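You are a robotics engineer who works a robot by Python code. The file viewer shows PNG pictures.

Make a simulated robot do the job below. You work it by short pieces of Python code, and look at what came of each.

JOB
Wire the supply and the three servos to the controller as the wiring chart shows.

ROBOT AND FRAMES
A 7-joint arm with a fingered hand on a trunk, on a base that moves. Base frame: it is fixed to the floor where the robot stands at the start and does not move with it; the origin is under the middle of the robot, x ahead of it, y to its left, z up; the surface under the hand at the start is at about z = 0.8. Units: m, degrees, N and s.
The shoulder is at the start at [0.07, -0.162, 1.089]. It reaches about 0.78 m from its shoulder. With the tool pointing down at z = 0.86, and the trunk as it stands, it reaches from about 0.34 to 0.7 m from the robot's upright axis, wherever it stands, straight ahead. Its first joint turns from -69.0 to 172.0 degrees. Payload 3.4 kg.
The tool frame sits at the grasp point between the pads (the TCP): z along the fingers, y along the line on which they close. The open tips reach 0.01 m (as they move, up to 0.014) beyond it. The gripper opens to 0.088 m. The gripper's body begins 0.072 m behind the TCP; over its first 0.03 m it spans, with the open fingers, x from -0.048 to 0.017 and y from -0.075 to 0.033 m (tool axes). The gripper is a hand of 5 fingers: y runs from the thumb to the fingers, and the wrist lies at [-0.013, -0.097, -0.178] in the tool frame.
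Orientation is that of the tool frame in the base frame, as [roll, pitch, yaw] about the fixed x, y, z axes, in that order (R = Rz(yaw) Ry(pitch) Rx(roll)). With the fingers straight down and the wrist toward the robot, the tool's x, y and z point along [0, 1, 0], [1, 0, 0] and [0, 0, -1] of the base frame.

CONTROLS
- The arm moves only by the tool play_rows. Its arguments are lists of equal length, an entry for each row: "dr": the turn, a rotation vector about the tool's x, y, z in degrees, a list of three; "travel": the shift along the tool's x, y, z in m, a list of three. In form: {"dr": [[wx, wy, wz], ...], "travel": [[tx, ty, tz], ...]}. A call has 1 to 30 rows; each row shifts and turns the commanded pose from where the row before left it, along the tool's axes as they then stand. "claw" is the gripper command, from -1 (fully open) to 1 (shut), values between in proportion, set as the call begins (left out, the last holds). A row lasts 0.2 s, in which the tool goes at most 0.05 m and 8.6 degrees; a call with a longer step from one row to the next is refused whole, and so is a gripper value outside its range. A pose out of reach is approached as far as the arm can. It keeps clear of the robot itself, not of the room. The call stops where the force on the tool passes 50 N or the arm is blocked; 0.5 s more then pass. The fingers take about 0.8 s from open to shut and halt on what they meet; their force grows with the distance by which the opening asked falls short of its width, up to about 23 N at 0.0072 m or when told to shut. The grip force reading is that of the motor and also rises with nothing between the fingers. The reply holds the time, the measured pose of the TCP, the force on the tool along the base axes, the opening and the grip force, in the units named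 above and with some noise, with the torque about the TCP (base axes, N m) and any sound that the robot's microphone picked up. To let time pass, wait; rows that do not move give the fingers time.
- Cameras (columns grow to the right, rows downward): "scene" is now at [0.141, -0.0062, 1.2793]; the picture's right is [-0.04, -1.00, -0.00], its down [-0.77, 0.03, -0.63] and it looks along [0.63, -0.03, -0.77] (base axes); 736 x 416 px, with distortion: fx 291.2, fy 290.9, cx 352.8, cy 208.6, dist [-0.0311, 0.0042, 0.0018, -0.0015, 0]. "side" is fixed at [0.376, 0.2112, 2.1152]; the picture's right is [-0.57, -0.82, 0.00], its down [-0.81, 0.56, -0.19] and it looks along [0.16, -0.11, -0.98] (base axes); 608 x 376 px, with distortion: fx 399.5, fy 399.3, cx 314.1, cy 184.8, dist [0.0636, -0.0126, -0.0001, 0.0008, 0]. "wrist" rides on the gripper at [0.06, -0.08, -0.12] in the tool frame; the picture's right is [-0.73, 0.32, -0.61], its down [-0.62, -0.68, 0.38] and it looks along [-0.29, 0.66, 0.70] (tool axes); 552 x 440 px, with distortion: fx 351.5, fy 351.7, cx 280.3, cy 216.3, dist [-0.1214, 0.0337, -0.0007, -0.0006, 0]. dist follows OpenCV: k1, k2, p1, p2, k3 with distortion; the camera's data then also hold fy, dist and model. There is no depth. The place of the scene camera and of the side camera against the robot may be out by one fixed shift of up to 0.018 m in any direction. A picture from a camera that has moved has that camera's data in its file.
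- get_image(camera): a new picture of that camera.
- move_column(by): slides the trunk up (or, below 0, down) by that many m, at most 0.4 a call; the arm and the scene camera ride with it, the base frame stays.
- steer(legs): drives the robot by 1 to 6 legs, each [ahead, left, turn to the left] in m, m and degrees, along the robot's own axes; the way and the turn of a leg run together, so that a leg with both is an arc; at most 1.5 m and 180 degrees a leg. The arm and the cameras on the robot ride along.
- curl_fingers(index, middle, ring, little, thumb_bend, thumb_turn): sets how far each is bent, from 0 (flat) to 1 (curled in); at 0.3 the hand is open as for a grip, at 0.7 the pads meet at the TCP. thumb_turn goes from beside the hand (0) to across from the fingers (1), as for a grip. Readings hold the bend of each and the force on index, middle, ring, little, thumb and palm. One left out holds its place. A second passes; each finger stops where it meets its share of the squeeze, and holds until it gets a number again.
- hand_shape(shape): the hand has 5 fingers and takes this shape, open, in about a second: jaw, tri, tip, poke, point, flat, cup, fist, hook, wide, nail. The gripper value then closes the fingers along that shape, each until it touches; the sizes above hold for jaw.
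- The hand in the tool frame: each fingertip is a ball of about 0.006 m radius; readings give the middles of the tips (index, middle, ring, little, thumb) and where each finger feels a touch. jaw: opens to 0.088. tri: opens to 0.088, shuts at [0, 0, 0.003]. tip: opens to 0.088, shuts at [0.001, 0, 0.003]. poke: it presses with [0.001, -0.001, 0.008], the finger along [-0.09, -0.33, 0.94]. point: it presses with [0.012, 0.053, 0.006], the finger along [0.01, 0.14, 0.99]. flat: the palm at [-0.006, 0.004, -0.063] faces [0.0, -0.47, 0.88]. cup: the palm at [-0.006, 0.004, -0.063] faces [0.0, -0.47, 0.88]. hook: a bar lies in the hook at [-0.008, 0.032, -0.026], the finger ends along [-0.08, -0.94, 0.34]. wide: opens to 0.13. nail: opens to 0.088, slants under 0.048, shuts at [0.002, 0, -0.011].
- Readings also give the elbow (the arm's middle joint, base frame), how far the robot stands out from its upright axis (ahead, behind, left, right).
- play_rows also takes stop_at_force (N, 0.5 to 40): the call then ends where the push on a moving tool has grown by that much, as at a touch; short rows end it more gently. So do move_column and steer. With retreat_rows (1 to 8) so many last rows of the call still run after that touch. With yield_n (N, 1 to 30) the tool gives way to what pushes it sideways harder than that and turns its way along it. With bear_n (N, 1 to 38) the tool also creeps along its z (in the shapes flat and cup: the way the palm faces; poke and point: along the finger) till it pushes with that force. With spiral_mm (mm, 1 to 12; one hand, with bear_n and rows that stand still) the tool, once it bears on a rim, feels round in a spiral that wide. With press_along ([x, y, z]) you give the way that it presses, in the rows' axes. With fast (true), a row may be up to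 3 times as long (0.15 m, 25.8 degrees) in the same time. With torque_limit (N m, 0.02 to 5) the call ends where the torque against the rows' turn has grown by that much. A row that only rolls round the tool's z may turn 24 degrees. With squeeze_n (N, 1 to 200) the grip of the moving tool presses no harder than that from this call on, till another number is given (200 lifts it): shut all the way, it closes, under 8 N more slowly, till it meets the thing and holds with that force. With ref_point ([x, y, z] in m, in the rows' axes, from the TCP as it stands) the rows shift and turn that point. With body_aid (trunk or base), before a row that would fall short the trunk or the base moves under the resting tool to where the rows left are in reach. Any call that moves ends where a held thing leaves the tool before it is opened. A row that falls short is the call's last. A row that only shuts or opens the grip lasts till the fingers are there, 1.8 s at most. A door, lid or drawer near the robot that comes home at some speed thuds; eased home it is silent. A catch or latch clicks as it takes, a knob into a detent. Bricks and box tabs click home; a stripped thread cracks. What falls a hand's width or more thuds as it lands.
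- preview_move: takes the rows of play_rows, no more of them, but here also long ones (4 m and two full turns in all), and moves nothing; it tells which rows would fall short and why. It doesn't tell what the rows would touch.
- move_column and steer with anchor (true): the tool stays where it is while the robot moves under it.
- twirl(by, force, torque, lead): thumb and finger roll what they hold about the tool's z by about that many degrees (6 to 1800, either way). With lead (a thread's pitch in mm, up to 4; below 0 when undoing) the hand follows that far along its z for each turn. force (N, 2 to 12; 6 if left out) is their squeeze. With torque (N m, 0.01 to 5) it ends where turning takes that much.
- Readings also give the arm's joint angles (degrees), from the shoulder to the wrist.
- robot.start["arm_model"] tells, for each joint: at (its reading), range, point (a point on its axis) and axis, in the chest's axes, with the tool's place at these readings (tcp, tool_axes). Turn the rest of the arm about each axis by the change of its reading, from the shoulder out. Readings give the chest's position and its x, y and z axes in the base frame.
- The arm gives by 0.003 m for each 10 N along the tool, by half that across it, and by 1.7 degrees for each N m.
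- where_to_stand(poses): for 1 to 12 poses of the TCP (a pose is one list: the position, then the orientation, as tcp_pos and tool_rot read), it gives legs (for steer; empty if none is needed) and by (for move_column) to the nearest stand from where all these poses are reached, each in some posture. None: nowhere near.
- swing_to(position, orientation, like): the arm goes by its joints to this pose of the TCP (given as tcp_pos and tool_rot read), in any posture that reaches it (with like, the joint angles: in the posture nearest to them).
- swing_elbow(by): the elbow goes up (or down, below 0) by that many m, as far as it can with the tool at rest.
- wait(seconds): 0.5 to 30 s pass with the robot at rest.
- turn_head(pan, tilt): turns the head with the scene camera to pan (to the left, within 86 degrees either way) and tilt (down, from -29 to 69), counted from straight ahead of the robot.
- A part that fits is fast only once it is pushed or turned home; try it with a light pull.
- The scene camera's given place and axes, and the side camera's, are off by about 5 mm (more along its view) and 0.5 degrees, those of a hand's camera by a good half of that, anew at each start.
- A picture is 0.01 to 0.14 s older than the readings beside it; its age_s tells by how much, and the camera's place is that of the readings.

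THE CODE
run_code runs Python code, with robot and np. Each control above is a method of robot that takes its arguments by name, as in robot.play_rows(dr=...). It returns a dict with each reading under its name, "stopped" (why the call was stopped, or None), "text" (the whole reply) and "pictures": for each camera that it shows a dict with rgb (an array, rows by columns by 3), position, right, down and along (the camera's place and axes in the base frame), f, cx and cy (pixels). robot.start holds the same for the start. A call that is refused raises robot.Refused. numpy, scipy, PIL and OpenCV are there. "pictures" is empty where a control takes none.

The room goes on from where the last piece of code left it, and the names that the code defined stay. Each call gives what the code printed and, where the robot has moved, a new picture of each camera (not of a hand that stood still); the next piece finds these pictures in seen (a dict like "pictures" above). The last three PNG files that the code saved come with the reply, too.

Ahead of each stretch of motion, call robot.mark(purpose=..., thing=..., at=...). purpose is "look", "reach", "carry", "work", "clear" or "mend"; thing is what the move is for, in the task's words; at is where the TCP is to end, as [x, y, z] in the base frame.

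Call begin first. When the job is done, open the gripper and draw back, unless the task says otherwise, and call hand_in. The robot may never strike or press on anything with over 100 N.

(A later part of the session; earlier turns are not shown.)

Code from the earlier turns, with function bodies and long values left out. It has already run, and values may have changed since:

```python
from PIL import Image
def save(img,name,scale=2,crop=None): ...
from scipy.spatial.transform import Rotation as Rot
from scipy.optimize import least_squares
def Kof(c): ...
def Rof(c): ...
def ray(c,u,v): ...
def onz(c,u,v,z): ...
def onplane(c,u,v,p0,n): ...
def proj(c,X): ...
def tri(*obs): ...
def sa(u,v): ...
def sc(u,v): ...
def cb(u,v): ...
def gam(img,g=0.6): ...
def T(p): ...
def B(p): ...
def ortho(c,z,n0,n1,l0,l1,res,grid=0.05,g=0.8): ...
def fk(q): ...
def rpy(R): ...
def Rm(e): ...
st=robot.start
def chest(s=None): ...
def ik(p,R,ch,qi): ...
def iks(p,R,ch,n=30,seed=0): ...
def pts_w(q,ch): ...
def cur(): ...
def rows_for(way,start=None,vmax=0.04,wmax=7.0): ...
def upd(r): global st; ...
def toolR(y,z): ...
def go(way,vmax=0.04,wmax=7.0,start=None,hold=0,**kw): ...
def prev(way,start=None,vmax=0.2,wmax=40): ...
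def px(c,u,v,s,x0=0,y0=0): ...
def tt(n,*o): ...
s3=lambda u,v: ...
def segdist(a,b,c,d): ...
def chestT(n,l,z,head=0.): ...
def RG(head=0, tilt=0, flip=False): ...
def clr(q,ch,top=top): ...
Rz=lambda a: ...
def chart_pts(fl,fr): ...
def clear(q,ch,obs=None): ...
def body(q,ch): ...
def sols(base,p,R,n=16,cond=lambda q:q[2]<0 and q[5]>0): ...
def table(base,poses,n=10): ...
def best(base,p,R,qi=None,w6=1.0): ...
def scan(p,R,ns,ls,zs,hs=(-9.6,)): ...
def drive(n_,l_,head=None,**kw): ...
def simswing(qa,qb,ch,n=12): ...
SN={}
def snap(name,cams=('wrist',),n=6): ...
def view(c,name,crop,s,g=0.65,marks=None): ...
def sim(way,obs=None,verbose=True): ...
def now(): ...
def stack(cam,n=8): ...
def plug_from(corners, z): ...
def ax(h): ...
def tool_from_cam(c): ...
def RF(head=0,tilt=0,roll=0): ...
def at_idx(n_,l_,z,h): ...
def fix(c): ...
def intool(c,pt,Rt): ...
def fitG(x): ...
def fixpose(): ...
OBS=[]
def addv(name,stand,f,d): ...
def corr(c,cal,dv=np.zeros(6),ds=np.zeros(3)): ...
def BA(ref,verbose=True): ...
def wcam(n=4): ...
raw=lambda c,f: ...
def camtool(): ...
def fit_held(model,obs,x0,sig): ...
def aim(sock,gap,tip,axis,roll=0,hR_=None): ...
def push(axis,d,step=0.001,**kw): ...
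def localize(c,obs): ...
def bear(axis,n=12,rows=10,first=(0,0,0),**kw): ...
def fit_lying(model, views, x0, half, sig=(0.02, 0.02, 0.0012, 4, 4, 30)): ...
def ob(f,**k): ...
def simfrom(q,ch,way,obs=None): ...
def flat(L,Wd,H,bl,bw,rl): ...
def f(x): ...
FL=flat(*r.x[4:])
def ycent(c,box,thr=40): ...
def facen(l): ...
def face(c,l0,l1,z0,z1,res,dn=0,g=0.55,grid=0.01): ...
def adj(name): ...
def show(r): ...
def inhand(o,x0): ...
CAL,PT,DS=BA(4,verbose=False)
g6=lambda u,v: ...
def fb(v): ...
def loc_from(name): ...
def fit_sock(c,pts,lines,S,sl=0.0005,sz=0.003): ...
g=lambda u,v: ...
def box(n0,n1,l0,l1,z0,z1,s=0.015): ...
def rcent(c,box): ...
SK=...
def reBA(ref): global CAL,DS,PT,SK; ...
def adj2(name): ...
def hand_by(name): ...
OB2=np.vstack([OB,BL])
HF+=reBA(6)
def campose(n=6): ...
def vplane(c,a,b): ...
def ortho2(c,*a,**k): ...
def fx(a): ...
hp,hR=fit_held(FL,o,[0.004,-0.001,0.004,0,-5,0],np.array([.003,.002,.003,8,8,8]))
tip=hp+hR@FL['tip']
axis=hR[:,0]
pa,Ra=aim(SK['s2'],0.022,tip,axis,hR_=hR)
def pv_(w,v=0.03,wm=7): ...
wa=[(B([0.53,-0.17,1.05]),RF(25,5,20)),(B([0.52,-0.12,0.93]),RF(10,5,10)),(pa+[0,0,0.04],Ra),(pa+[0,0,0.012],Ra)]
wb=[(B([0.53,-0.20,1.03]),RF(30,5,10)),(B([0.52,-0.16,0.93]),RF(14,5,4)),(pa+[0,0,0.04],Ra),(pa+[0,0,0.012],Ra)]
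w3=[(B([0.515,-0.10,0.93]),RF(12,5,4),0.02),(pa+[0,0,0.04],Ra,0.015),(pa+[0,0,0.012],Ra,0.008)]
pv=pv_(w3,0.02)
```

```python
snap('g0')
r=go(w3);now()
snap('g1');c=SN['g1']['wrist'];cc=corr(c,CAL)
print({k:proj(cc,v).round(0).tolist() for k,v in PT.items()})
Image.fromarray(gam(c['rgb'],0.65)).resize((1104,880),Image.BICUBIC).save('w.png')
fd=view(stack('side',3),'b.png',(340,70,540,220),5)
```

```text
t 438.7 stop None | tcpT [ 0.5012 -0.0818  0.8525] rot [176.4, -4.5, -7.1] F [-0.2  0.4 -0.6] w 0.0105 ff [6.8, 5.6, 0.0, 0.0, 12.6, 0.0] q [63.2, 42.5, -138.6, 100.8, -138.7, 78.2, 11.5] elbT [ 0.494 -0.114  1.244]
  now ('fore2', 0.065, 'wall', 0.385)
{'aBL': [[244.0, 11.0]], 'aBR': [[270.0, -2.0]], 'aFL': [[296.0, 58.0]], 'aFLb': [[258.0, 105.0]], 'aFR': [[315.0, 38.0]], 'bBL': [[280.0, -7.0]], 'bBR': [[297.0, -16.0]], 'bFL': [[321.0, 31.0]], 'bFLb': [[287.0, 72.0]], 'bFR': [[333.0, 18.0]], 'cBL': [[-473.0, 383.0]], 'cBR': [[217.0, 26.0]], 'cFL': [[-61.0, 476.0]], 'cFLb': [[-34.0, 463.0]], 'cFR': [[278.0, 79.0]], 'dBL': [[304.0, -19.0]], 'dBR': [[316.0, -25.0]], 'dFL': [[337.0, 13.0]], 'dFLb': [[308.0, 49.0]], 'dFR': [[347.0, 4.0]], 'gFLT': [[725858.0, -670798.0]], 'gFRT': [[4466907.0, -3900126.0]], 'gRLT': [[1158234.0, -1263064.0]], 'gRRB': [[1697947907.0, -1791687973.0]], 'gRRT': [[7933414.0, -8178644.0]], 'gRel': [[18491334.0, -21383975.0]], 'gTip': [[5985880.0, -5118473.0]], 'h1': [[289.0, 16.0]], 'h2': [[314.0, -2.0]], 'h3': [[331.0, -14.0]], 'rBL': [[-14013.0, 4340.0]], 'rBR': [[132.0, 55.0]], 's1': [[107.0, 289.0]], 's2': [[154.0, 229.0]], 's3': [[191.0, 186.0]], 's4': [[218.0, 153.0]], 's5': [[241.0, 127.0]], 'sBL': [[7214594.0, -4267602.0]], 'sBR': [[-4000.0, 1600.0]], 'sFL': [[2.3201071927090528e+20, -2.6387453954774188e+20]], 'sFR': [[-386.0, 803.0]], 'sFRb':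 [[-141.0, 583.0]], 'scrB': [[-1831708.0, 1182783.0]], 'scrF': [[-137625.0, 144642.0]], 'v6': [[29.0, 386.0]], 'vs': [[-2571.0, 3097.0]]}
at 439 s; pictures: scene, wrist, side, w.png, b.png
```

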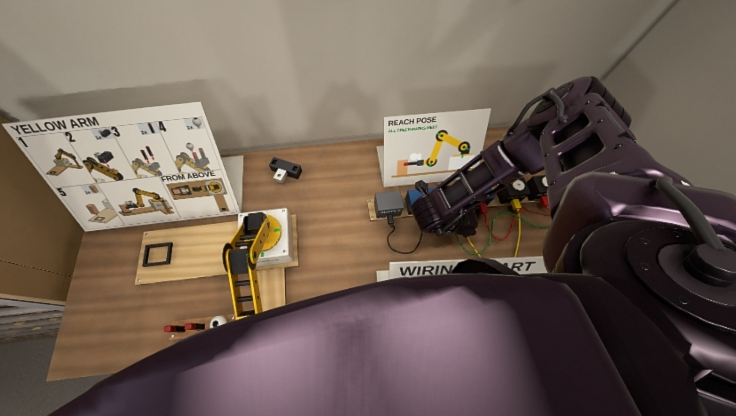

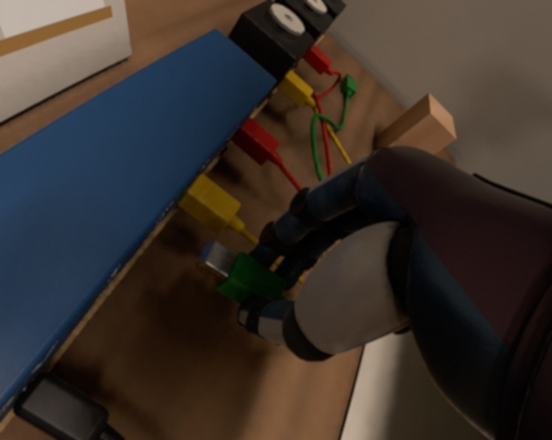

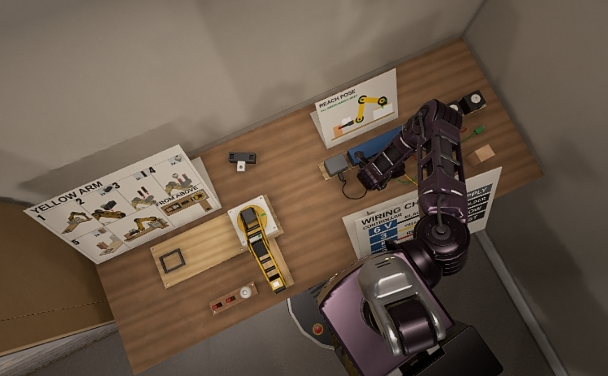

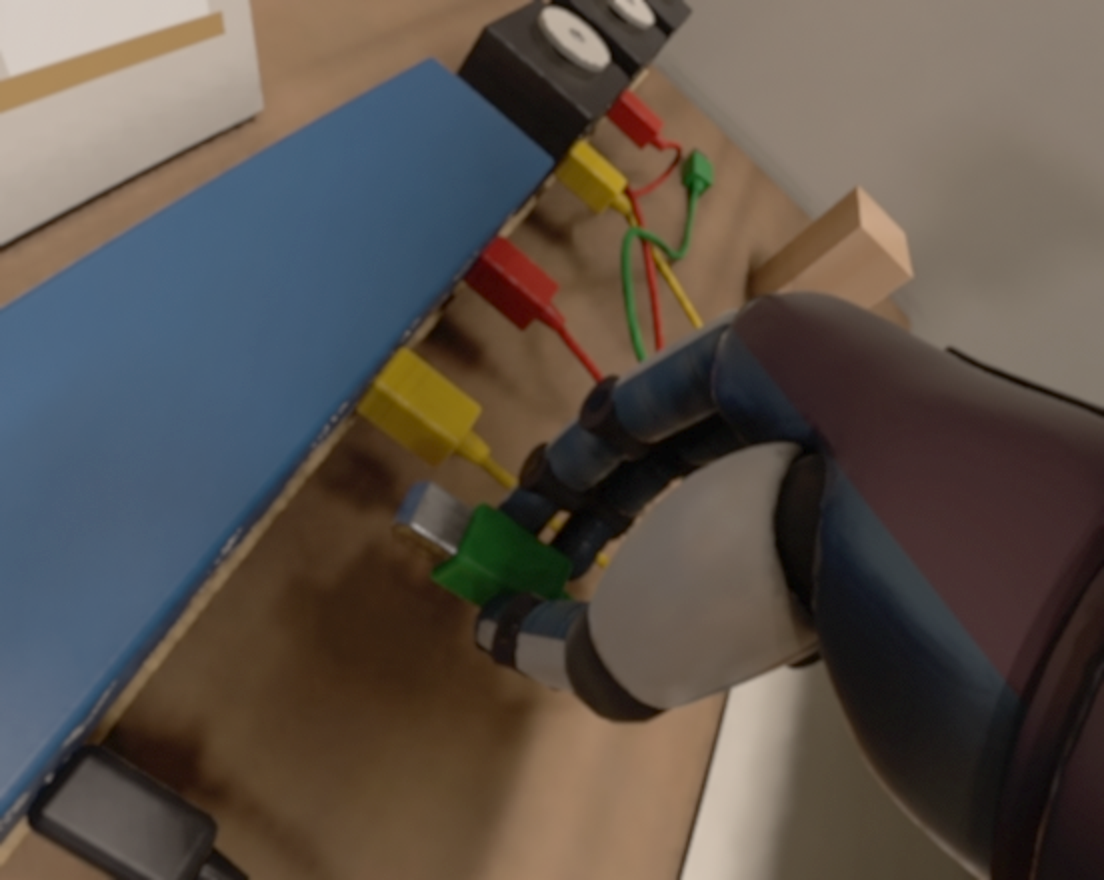

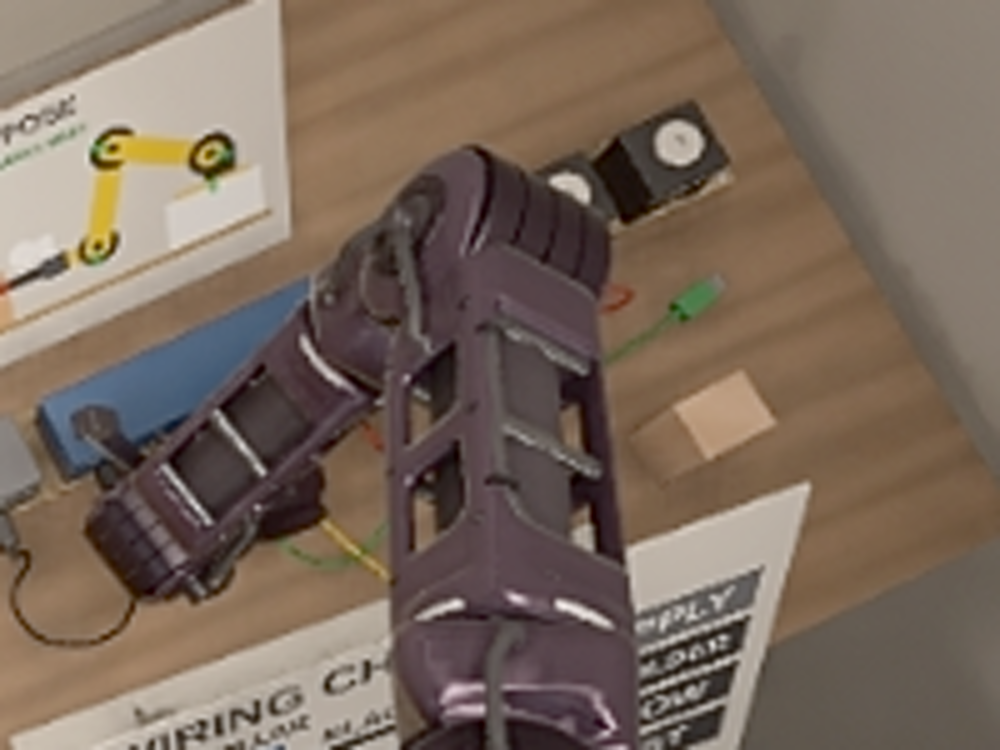

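```python
c=SN['g1']['wrist']
fA=view(c,'a.png',(200,0,360,130),7,g=0.5)
fB=view(c,'b.png',(160,105,300,245),7,g=0.55)
fC=view(c,'c.png',(170,200,320,350),6,g=0.55)
print([ (V[0],V[1],list(V[3].keys())) for V in OBS])
```

```text
[('W', 0, ['sBR', 'sFR', 'sBL', 'sFRb', 'cBL', 'cFL', 'cFLb', 'v6', 's1', 's2', 's3', 's4', 's5', 'rBL', 'rBR', 'h1']), ('W2', 0, ['sBR', 'sFR', 'sBL', 'sFL', 'cBL', 'cFL', 'rBL', 'scrF', 'scrB']), ('W3', 0, ['sBL', 'sBR', 'sFR', 'sFL', 'sFRb', 'cBL', 'cFL', 'cFLb', 'v6', 'vs', 's1', 'rBL', 'scrB', 'scrF']), ('c2', 2, ['sBL', 'sBR', 'sFR', 'cBL', 'cFL', 'cBR', 'cFR', 'scrB', 'scrF', 'rBL', 'h1']), ('c3', 2, ['sBR', 'sFR', 'sFRb', 'cBL', 'cFL', 'cFLb', 'cBR', 'cFR', 'h1', 'h2', 'h3', 'vs', 'v6', 's1', 's2', 's3', 's4']), ('h', 2, ['sFL', 'sFR', 'sFRb', 'cFL', 'cFLb', 'v6', 's1', 's2', 's3', 's4', 's5']), ('v1', 3, ['sFL', 'sBL', 'scrF', 'scrB', 'gRRT', 'gRLT', 'gFLT', 'gFRT', 'gRRB', 'gRel', 'gTip']), ('v2', 3, ['sBL', 'sBR', 'cBL', 'cBR', 'cFR', 'scrB', 'rBL', 'rBR', 'h1', 'h2', 'h3', 'gFRT', 'gRRT', 'gRLT', 'gFLT', 'gTip', 'gRel']), ('up', 1, ['h2', 'h3']), ('rel', 2, ['scrF', 'gRRT', 'gRLT', 'gFLT', 'gFRT', 'gRRB', 'gRel']), ('sup_a', 3, ['sFL', 'vs', 'sFRb', 'cFLb', 'scrF', 'sFR', 'sBR', 'cBL', 'cFL']), ('v6_a', 3, ['cFL', 'cBL', 'sFR', 'sBR', 'cFR', 'cFLb']), ('y2', 4, ['aBL', 'aBR', 'aFL', 'aFR', 'aFLb', 'h1', 'bBL', 'bBR', 'bFL', 'bFR', 'bFLb', 'h2', 'dBL', 'dBR', 'dFL', 'dFR', 'dFLb', 'h3', 'cBR', 'cFR', 'cFRb']), ('y3', 4, ['aBL', 'aBR', 'aFL', 'aFR', 'aFLb', 'h1', 'bBL', 'bBR', 'bFL', 'bFR', 'bFLb', 'h2', 'dBL', 'dBR', 'dFL', 'dFR', 'dFLb', 'h3', 'cBR', 'cFR']), ('y7', 4, ['aBL', 'aBR', 'aFL', 'aFR', 'aFLb', 'h1', 'bBL', 'bBR', 'bFL', 'bFR', 'h2', 'dBL', 'dFL', 'dFR', 'h3']), ('y8', 4, ['aBL', 'aBR', 'aFL', 'aFR', 'aFLb', 'h1', 'bBL',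 'bFL', 'bFR']), ('r2', 55, ['aBR', 'aFR', 'bBL', 'bBR', 'bFL', 'bFR', 'bFLb', 'h2', 'dBL', 'dBR', 'dFL', 'dFR', 'dFLb', 'h3']), ('r3', 5, ['cBR', 'cFR', 'aBL', 'aBR', 'aFL', 'aFR', 'h1', 'bFL', 'bFR']), ('r4', 5, ['cBR', 'cFR', 'aBL', 'aBR', 'aFL', 'aFR', 'h1', 'bBL', 'bFL', 'bFR', 'h2', 'dFL', 'dFR']), ('r5', 5, ['cBR', 'cFR', 'aBL', 'aBR', 'aFL', 'aFR', 'h1', 'bBL', 'bFL', 'bFR', 'h2', 'dFL', 'dFR']), ('r8', 6, ['bBL', 'bBR', 'bFL', 'bFR', 'bFLb', 'h2', 'dBL', 'dBR', 'dFL', 'dFR', 'h3', 'aFR']), ('r9', 6, ['bBL', 'bBR', 'bFL', 'bFR', 'bFLb', 'h2', 'dBL', 'dBR', 'dFL', 'dFR', 'h3', 'aFR'])]
at 439 s; pictures: a.png, b.png, c.png
```

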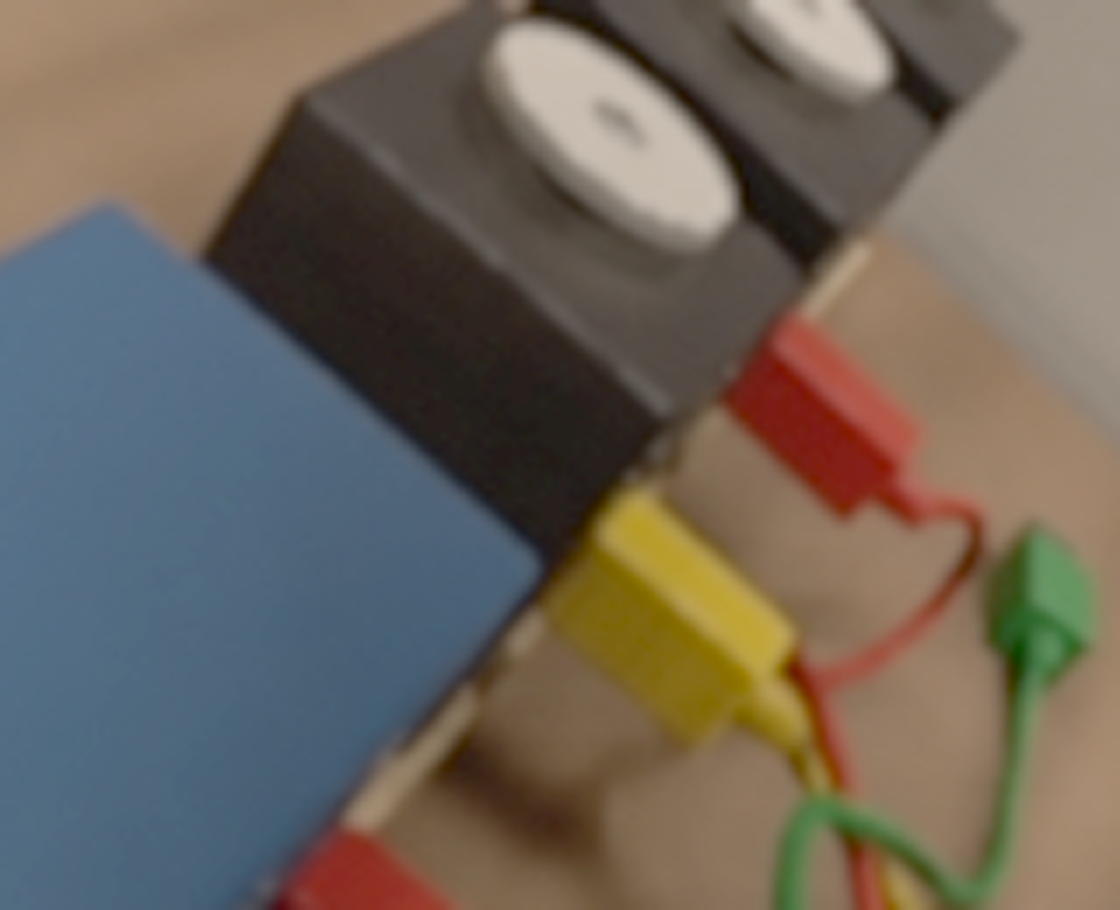

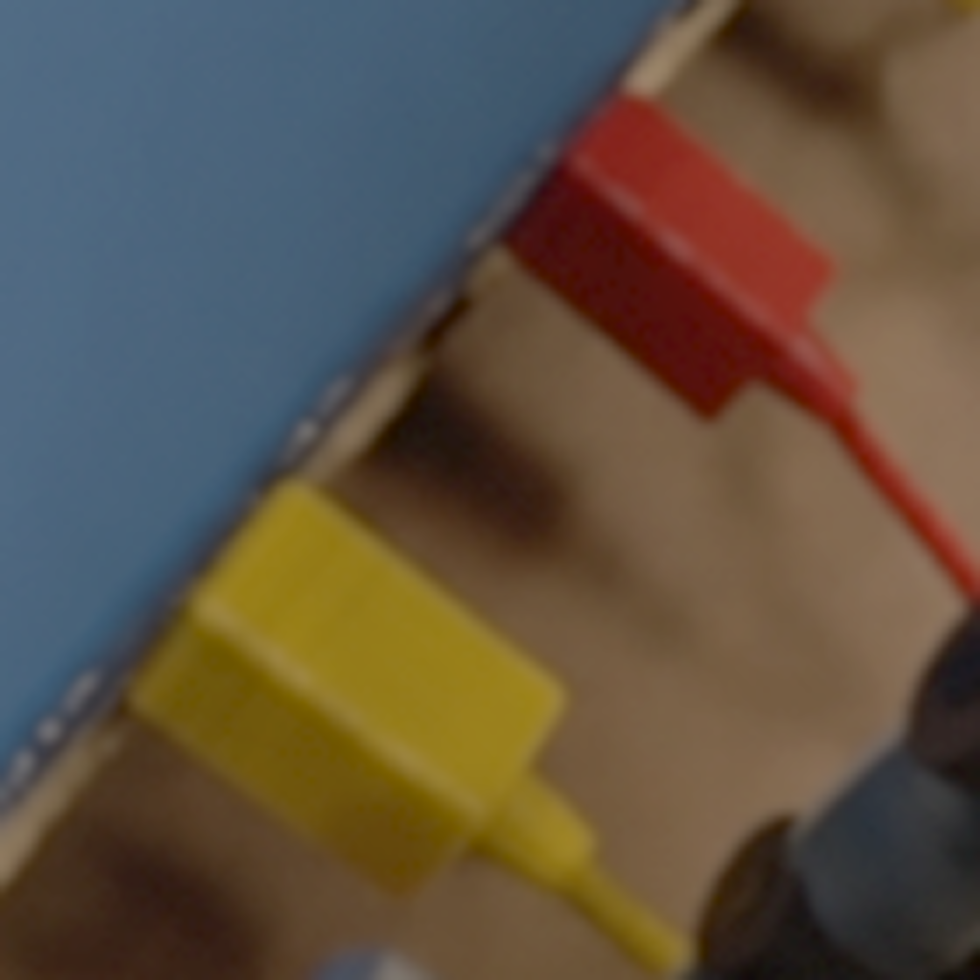

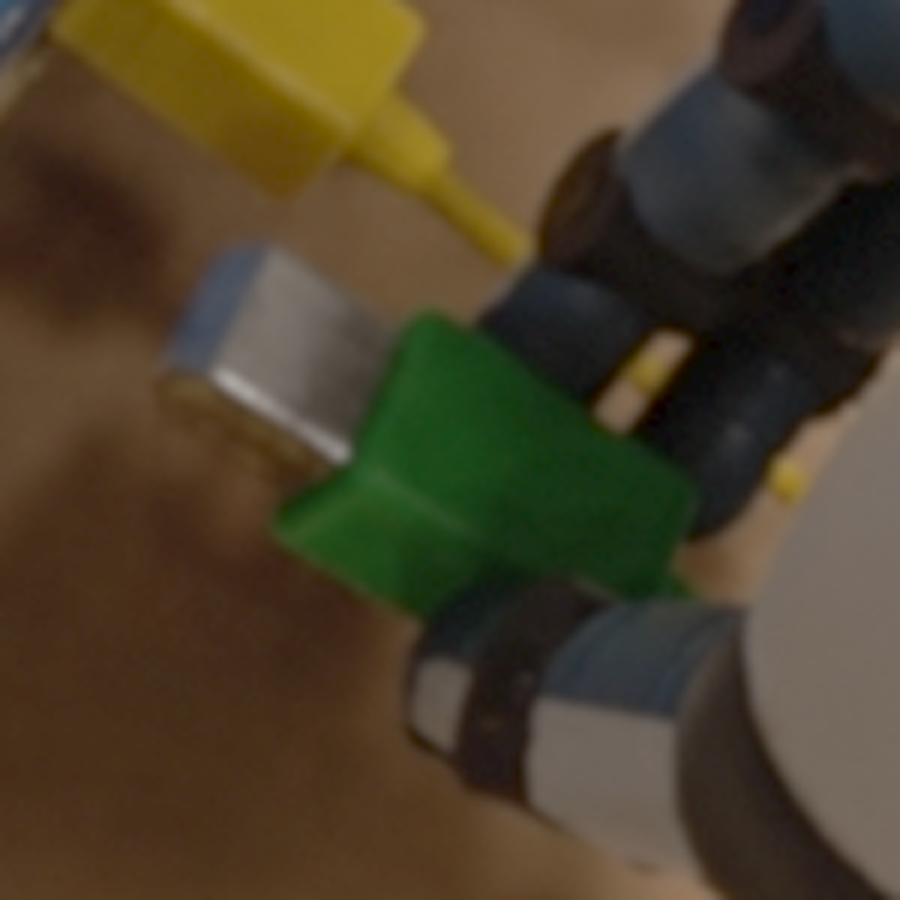

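```python
addv('g1',7,fA,dict(cBR=(110,198),cFR=(548,565),aBL=(302,93),aFL=(668,420),aFR=(808,278),h1=(620,120),bFL=(838,232),bFR=(940,125),dFL=(955,108),dFR=(1020,38)))
yo=ob(fB,FRT=(292,475),RRT=(572,697),FLT=(198,605),RLT=(480,822),FLB=(125,695),RLB=(400,900))
ro=ob(fB,FRT=(632,88),RRT=(838,268),FLT=(570,155),FLB=(500,240),RLB=(710,422))
go_=ob(fC,FRT=(428,306),RRT=(697,492),FLT=(355,468),FLB=(270,525),bTL=(212,372),bTR=(272,248))[1]
hp,hR=fit_held(FL,go_,[0.004,-0.001,0.004,0,-5,0],np.array([.003,.002,.003,8,8,8]))
c0=SN['g0']['wrist']
fD=view(c0,'a.png',(200,120,390,260),6,g=0.5)
fE=view(c0,'b.png',(0,260,200,420),5,g=0.55)
```

```text
held [ 0.0049 -0.0005  0.0046  6.2784 -2.5506 -1.6493] res [-0.3 -0.5 -0.2  0.2 -0.2  0.1  0.5  0.4 -0.4  0.1  0.6 -0.3  0.3  0.2  0.2  0.8  0.3 -0.2]
  tip [ 0.0306 -0.0013  0.0057] axis [ 0.9986 -0.0288  0.0445]
at 439 s; pictures: a.png, b.png
```

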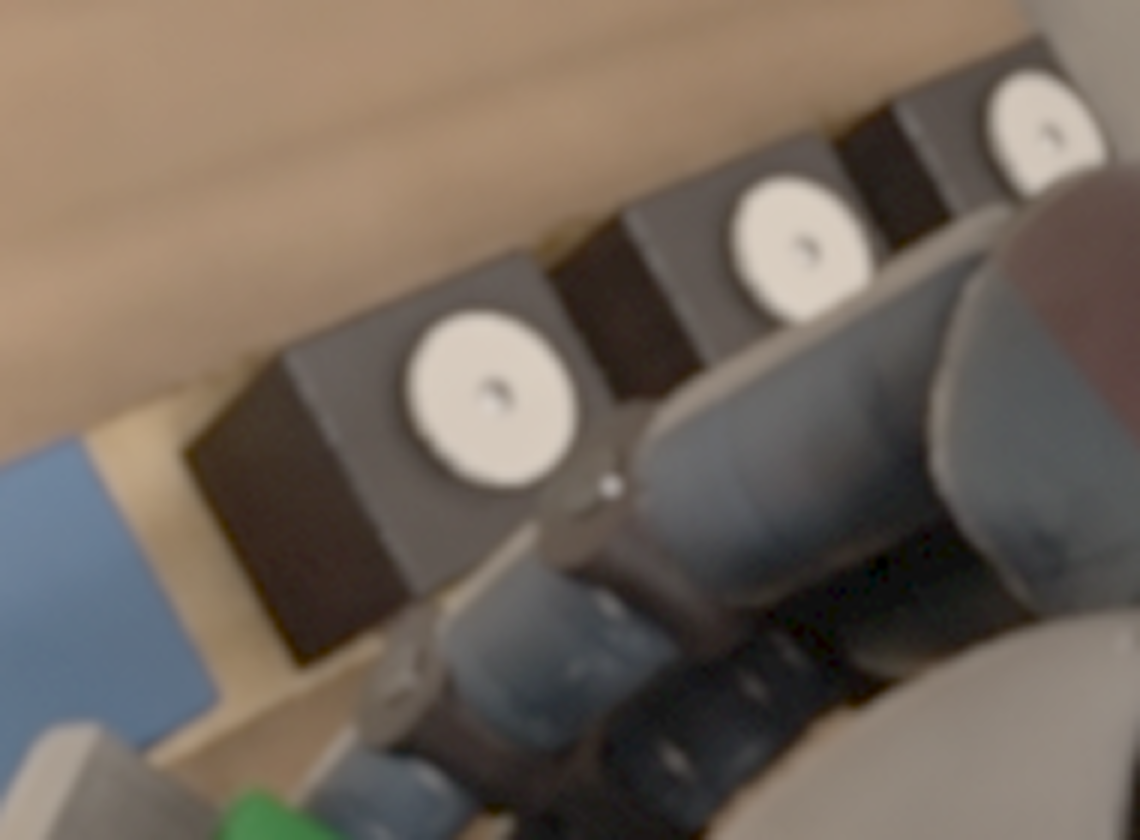

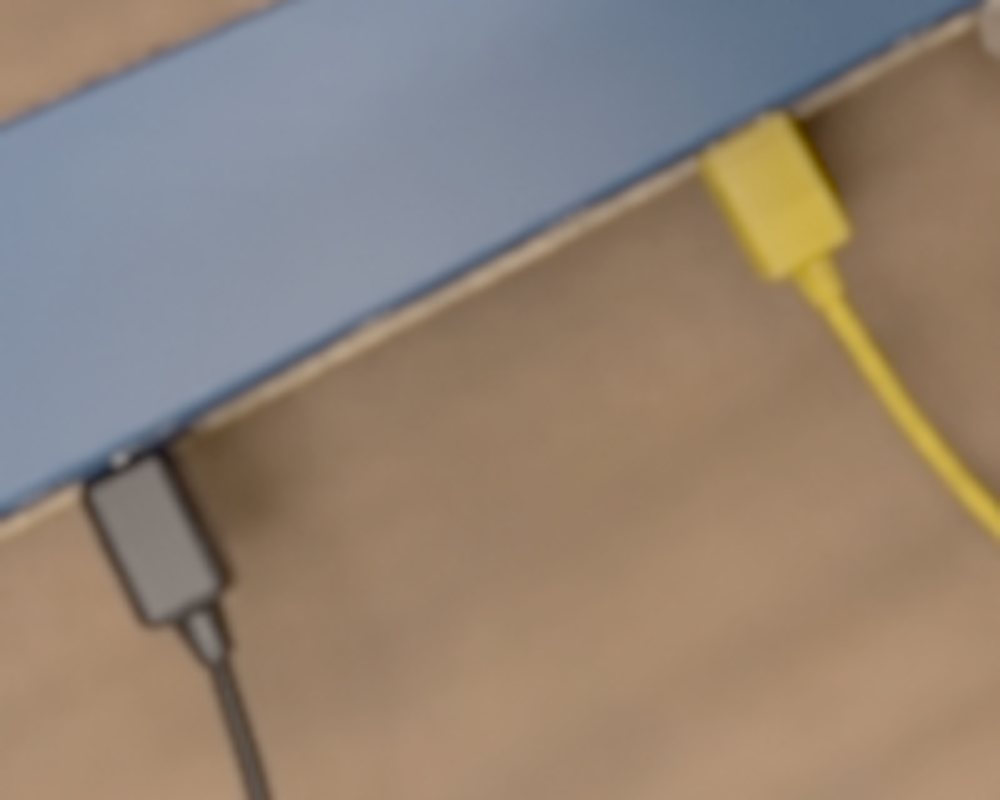

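```python
addv('g0',7,fD,dict(cBR=(78,435),cFR=(220,700),aBL=(283,352),aBR=(528,245),aFL=(412,598),aFLb=(298,668),h1=(493,395),bBL=(622,208),bBR=(820,128),h2=(803,250),dBL=(893,98),dBR=(1040,30),h3=(1048,133)))
HF+=reBA(7);print(HF)
c1=adj2('g1');c0a=adj2('g0')
def seated(views,x0,sig=(.01,.01,.01,1,1,1)):
    x0=np.array(x0,float);sig=np.array(sig)
    def f(x):
        p,R=B(x[:3]),RF(x[5],x[4],x[3]);return np.concatenate([(proj(c,np.array([FL[k] for k in o])@R.T+p)-np.array(list(o.values()))).ravel()/0.6 for c,o in views]+[(x-x0)/sig])
    r=least_squares(f,x0,x_scale=sig);print('seated',r.x.round(4),'res',(r.fun*.6).round(1)[:-6]);return r.x
yo0=ob(fE,FRT=(788,108),RRT=(855,238),RLT=(768,284),FLT=(698,155))
xy=seated([(c1,yo[1])],[0.543,-0.113,0.8355,0,0,HF]);xy2=seated([(c1,yo[1]),(c0a,yo0[1])],[0.543,-0.113,0.8355,0,0,HF])
xy3=seated([(c1,yo[1])],[0.543,-0.113,0.8355,0,0,HF],(.01,.01,.0002,1,1,1))
xr=seated([(c1,ro[1])],[0.543,-0.179,0.8355,0,0,HF],(.01,.01,.0002,1,1,1))
print({k:T(PT[k]).round(4) for k in ['v6','s1','s2','s3','s4','s5','cFL','cFR']})
pl,Rl=hand_by('g1');print(T(pl),T(cur()[0]))
```

```text
shift [ 0.0003  0.0005 -0.0006] 0.019454664189257693 {'s2': array([ 0.5556, -0.0805,  0.8349]), 's5': array([ 0.557 , -0.1789,  0.8348]), 'SB': array([ 0.5597, -0.351 ,  0.8349]), 'SD': array([ 0.5607, -0.4329,  0.835 ])}
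0.8812146357269542
g1 [ 0.37 -0.94 -0.17 -0.13 -0.02 -0.04]
g0 [-0.2   0.72  1.06  0.06  0.06  0.07]
seated [ 0.5428 -0.1151  0.8312  0.5382  0.4344  0.8812] res [ 0.   0.8 -1.  -0.1 -1.2 -0.3  0.3  1.   0.4 -1.3  1.4 -0.1]
seated [ 0.5428 -0.1136  0.8329  0.3336  0.5417  0.695 ] res [ 0.2  0.5 -0.4  0.1 -1.3 -0.3  0.7  1.5  0.2 -1.3  1.6  0.5 -1.3  0.2 -1.1 -0.8  0.7 -1.1  0.9 -0.9]
seated [ 0.543  -0.1115  0.8354  0.6769  0.6028  1.0051] res [-0.1 -0.2 -0.  -0.2 -1.8 -0.8  1.1  1.6 -0.5 -1.5  1.7  0.8]
seated [ 0.5438 -0.1761  0.8354  0.7119  1.297   0.3812] res [-0.3 -0.9  0.7  0.2 -0.9  0.3 -0.3 -0.4  1.1  0.5]
{'v6': array([ 0.5538, -0.0061,  0.8345]), 's1': array([ 0.5541, -0.0451,  0.8353]), 's2': array([ 0.5549, -0.0785,  0.835 ]), 's3': array([ 0.5551, -0.111 ,  0.8348]), 's4': array([ 0.5557, -0.1438,  0.8343]), 's5': array([ 0.556 , -0.1768,  0.8344]), 'cFL': array([0.5547, 0.0171, 0.863 ]), 'cFR': array([ 0.5574, -0.2017,  0.8631])}
g1 [ 0.37 -0.94 -0.17 -0.13 -0.02 -0.04]
[ 0.5026 -0.0805  0.8505] [ 0.5012 -0.0818  0.8525]
at 439 s; pictures: none, as the robot has not moved
```

```python
SK['s2']=B([0.5553,-0.0796,0.8347])
hp_=np.array([0.0052,-0.0010,0.0040]);hR_=Rot.from_euler('xyz',[5,-3.5,-1],degrees=True).as_matrix()
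tip=hp_+hR_@FL['tip'];AX=hR_[:,0];print(tip,AX)
pa,Ra=aim(SK['s2'],0.004,tip,AX,hR_=hR_);print(T(pa))
pm,_=aim(SK['s2'],0.012,tip,AX,hR_=hR_)
robot.mark(purpose='work',thing='green lead into controller socket 2',at=aim(SK['s2'],-0.0129,tip,AX,hR_=hR_)[0].tolist())
r=go([(pm+[0,0,0.001],Ra,0.005),(pa,Ra,0.003)],start=(pl,Rl),stop_at_force=6);now()
snap('g2');c=SN['g2']['wrist']
fA=view(c,'a.png',(220,0,380,130),7,g=0.5)
fC=view(c,'c.png',(170,170,330,330),6,g=0.5)
```

```text
[ 0.0308 -0.0014  0.0056] [ 0.998  -0.0174  0.061 ]
[ 0.5202 -0.0807  0.8384]
t 440.4 stop None | tcpT [ 0.519  -0.0804  0.8401] rot [175.2, -3.4, -9.2] F [ 0.1  0.1 -0.5] w 0.0105 ff [6.9, 5.6, 0.0, 0.0, 12.5, 0.1] q [62.1, 39.7, -136.7, 93.6, -133.8, 76.5, 7.8] elbT [ 0.494 -0.099  1.236]
  now ('fore2', 0.089, 'wall', 0.399)
at 440 s; pictures: scene, wrist, side, a.png, c.png
```

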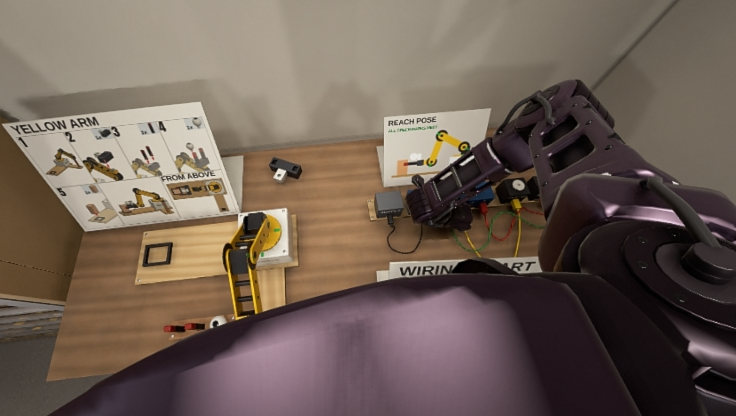

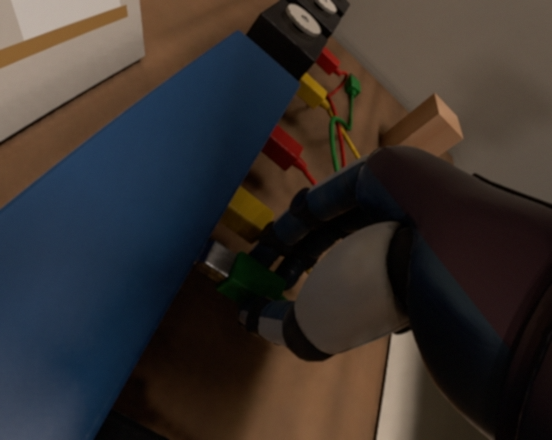

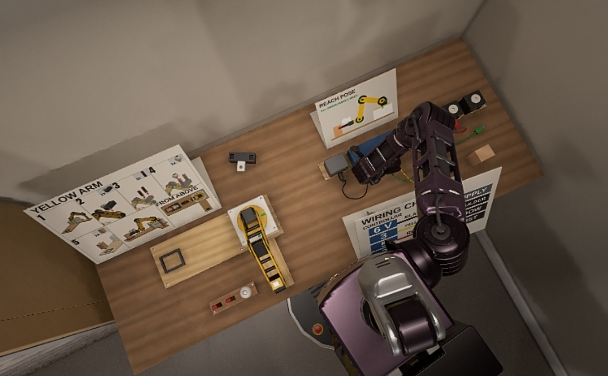

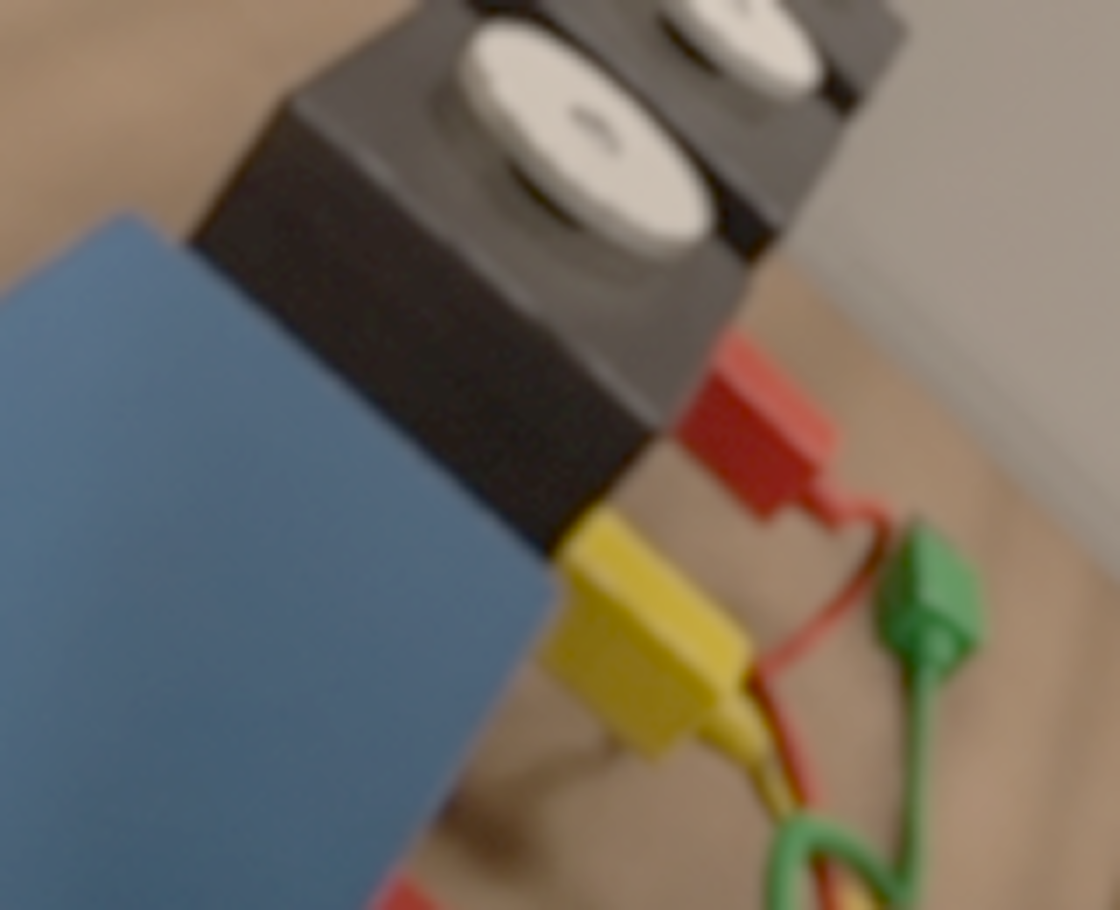

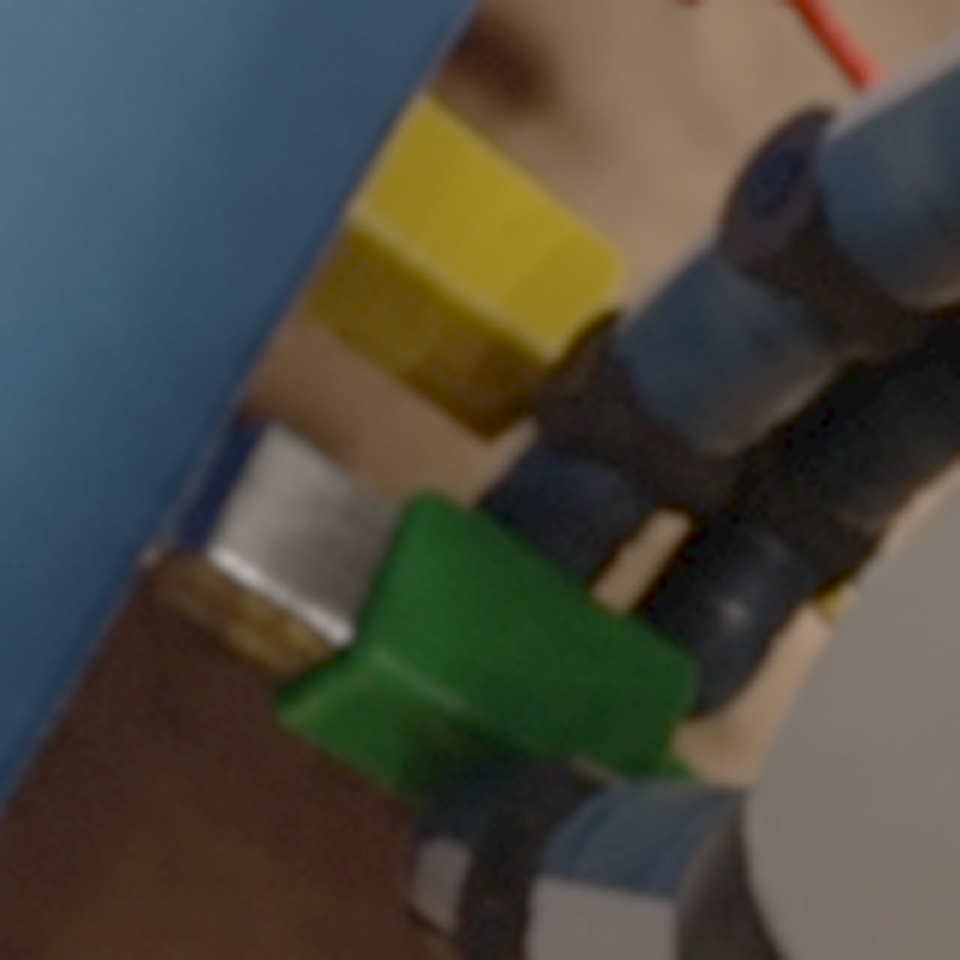

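```python
addv('g2',7,fA,dict(cBR=(128,207),cFR=(560,578),aBL=(288,97),aFL=(662,435),aFR=(752,275),h1=(595,127),bFL=(780,232),bFR=(850,122),dFR=(908,30)))
c2=adj2('g2');pl,Rl=hand_by('g2')
yo2=ob(fC,RRT=(630,268),RLT=(548,360),RLB=(485,440))
print('yellow by g2',seated([(c2,yo2[1])],[0.543,-0.113,0.8349,0,0,HF],(.01,.01,.0001,.1,.1,.1)))
print('yellow by g1',seated([(c1,{k:yo[1][k] for k in yo2[1]})],[0.543,-0.113,0.8349,0,0,HF],(.01,.01,.0001,.1,.1,.1)))
go2=ob(fC,FRT=(425,486),RRT=(698,668),FLT=(355,648),FLB=(270,708),bTL=(210,552),bTR=(268,425))[1]
hp,hR=fit_held(FL,go2,[0.004,-0.001,0.004,0,-5,0],np.array([.003,.002,.003,8,8,8]))
print('tip',T(pl+Rl@tip),'sock',T(SK['s2']),'axis',T(Rl@AX), 'tip by fit',T(pl+Rl@(hp+hR@FL['tip'])))
print('kin tip',T(cur()[0]+cur()[1]@tip))
```

```text
g2 [ 0.58  1.03  0.2   0.01 -0.07  0.05]
g2 [ 0.58  1.03  0.2   0.01 -0.07  0.05]
seated [ 0.544  -0.111   0.8349  0.0026  0.0003  0.8294] res [-2.2 -2.9  2.2  2.9 -0.1 -0.2]
yellow by g2 [ 0.544  -0.111   0.8349  0.0026  0.0003  0.8294]
seated [ 0.5435 -0.1119  0.8349  0.0045  0.0084  0.8623] res [-0.9 -0.9 -0.1  0.8  0.9  0. ]
yellow by g1 [ 0.5435 -0.1119  0.8349  0.0045  0.0084  0.8623]
held [ 0.0053 -0.0009  0.0043  6.9226 -2.7053 -2.2582] res [-0.1 -0.8 -0.2  0.2 -0.2  0.   0.4  0.2 -0.4  0.2  0.6  0.2  0.4  0.1  0.1  0.9  0.3 -0.3]
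  tip [ 0.031  -0.0019  0.0055] axis [ 0.9981 -0.0394  0.0472]
tip [ 0.5499 -0.0783  0.8361] sock [ 0.5553 -0.0796  0.8347] axis [ 0.9998  0.0195 -0.0005] tip by fit [ 0.5501 -0.0779  0.8361]
kin tip [ 0.5501 -0.0792  0.8363]
at 440 s; pictures: none, as the robot has not moved
```

```python
R=cur()[1];e=R.T@B([0,-0.0006,-0.0008]);p0=cur()[0]
rows=[(e+AX*0.001).tolist()]+[(AX*0.001).tolist()]*11
r=robot.play_rows(dr=[[0,0,0]]*12,travel=rows,stop_at_force=6);upd(r);print(T(cur()[0]-p0),r.get('touch'))
c=wcam(4);fC=view(c,'c.png',(170,170,330,330),6,g=0.5)
```

```text
t 443.4 stop None | tcpT [ 0.5277 -0.0816  0.8374] rot [175.2, -3.4, -9.2] F [-4.4 -0.4  1.3] w 0.0111 ff [6.9, 6.5, 0.0, 0.0, 13.2, 0.1] q [63.4, 38.7, -137.9, 91.7, -132.0, 74.8, 6.5] elbT [ 0.501 -0.095  1.232]
[ 0.0087 -0.0013 -0.0027] [[0.0071, 0.0072, 0.0026], [-0.0071, 0.0082, 0.0013], None, None, [-0.0012, -0.0089, 0.0016]]
at 443 s; pictures: scene, wrist, side, c.png
```

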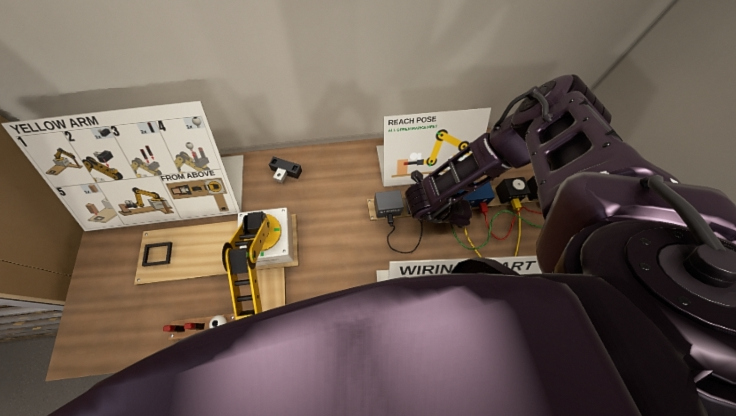

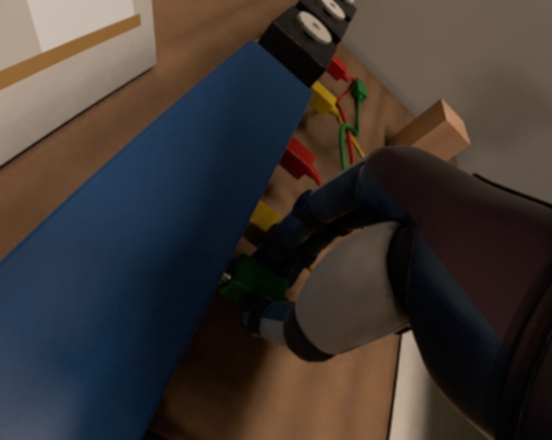

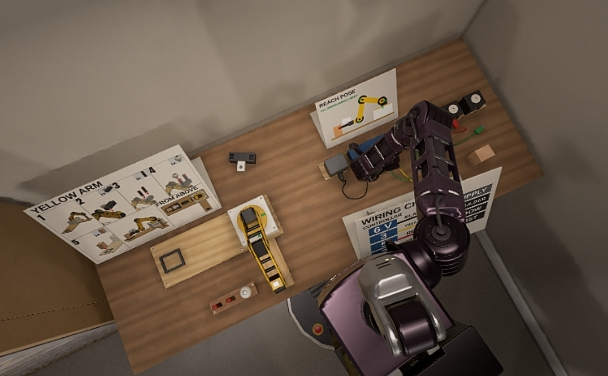

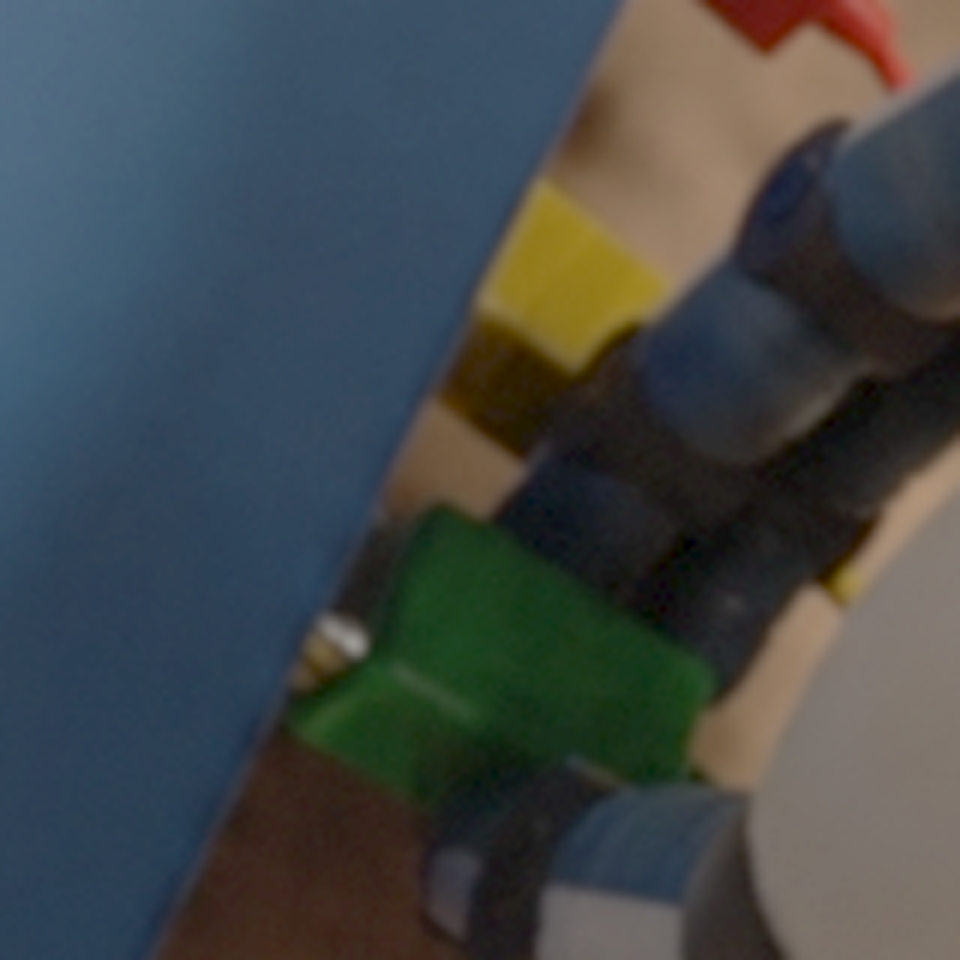

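```python
snap('g3');c=SN['g3']['wrist']
fA=view(c,'a.png',(230,0,390,130),7,g=0.5)
go3=ob(fC,FRT=(440,503),RRT=(718,668),FLT=(372,655),FLB=(285,722))[1]
hp,hR=fit_held(FL,go3,[0.005,-0.001,0.004,5,-3,-1],np.array([.003,.001,.001,4,4,4]))
```

```text
held [ 0.0039 -0.0008  0.0039  7.3202 -4.6155 -2.6481] res [-0.4 -1.8 -0.4  1.  -0.4  0.7  1.1  0.2 -0.4  0.2 -0.1  0.6 -0.4 -0.4]
  tip [ 0.0294 -0.0019  0.006 ] axis [ 0.9957 -0.0461  0.0805]
at 443 s; pictures: a.png
```

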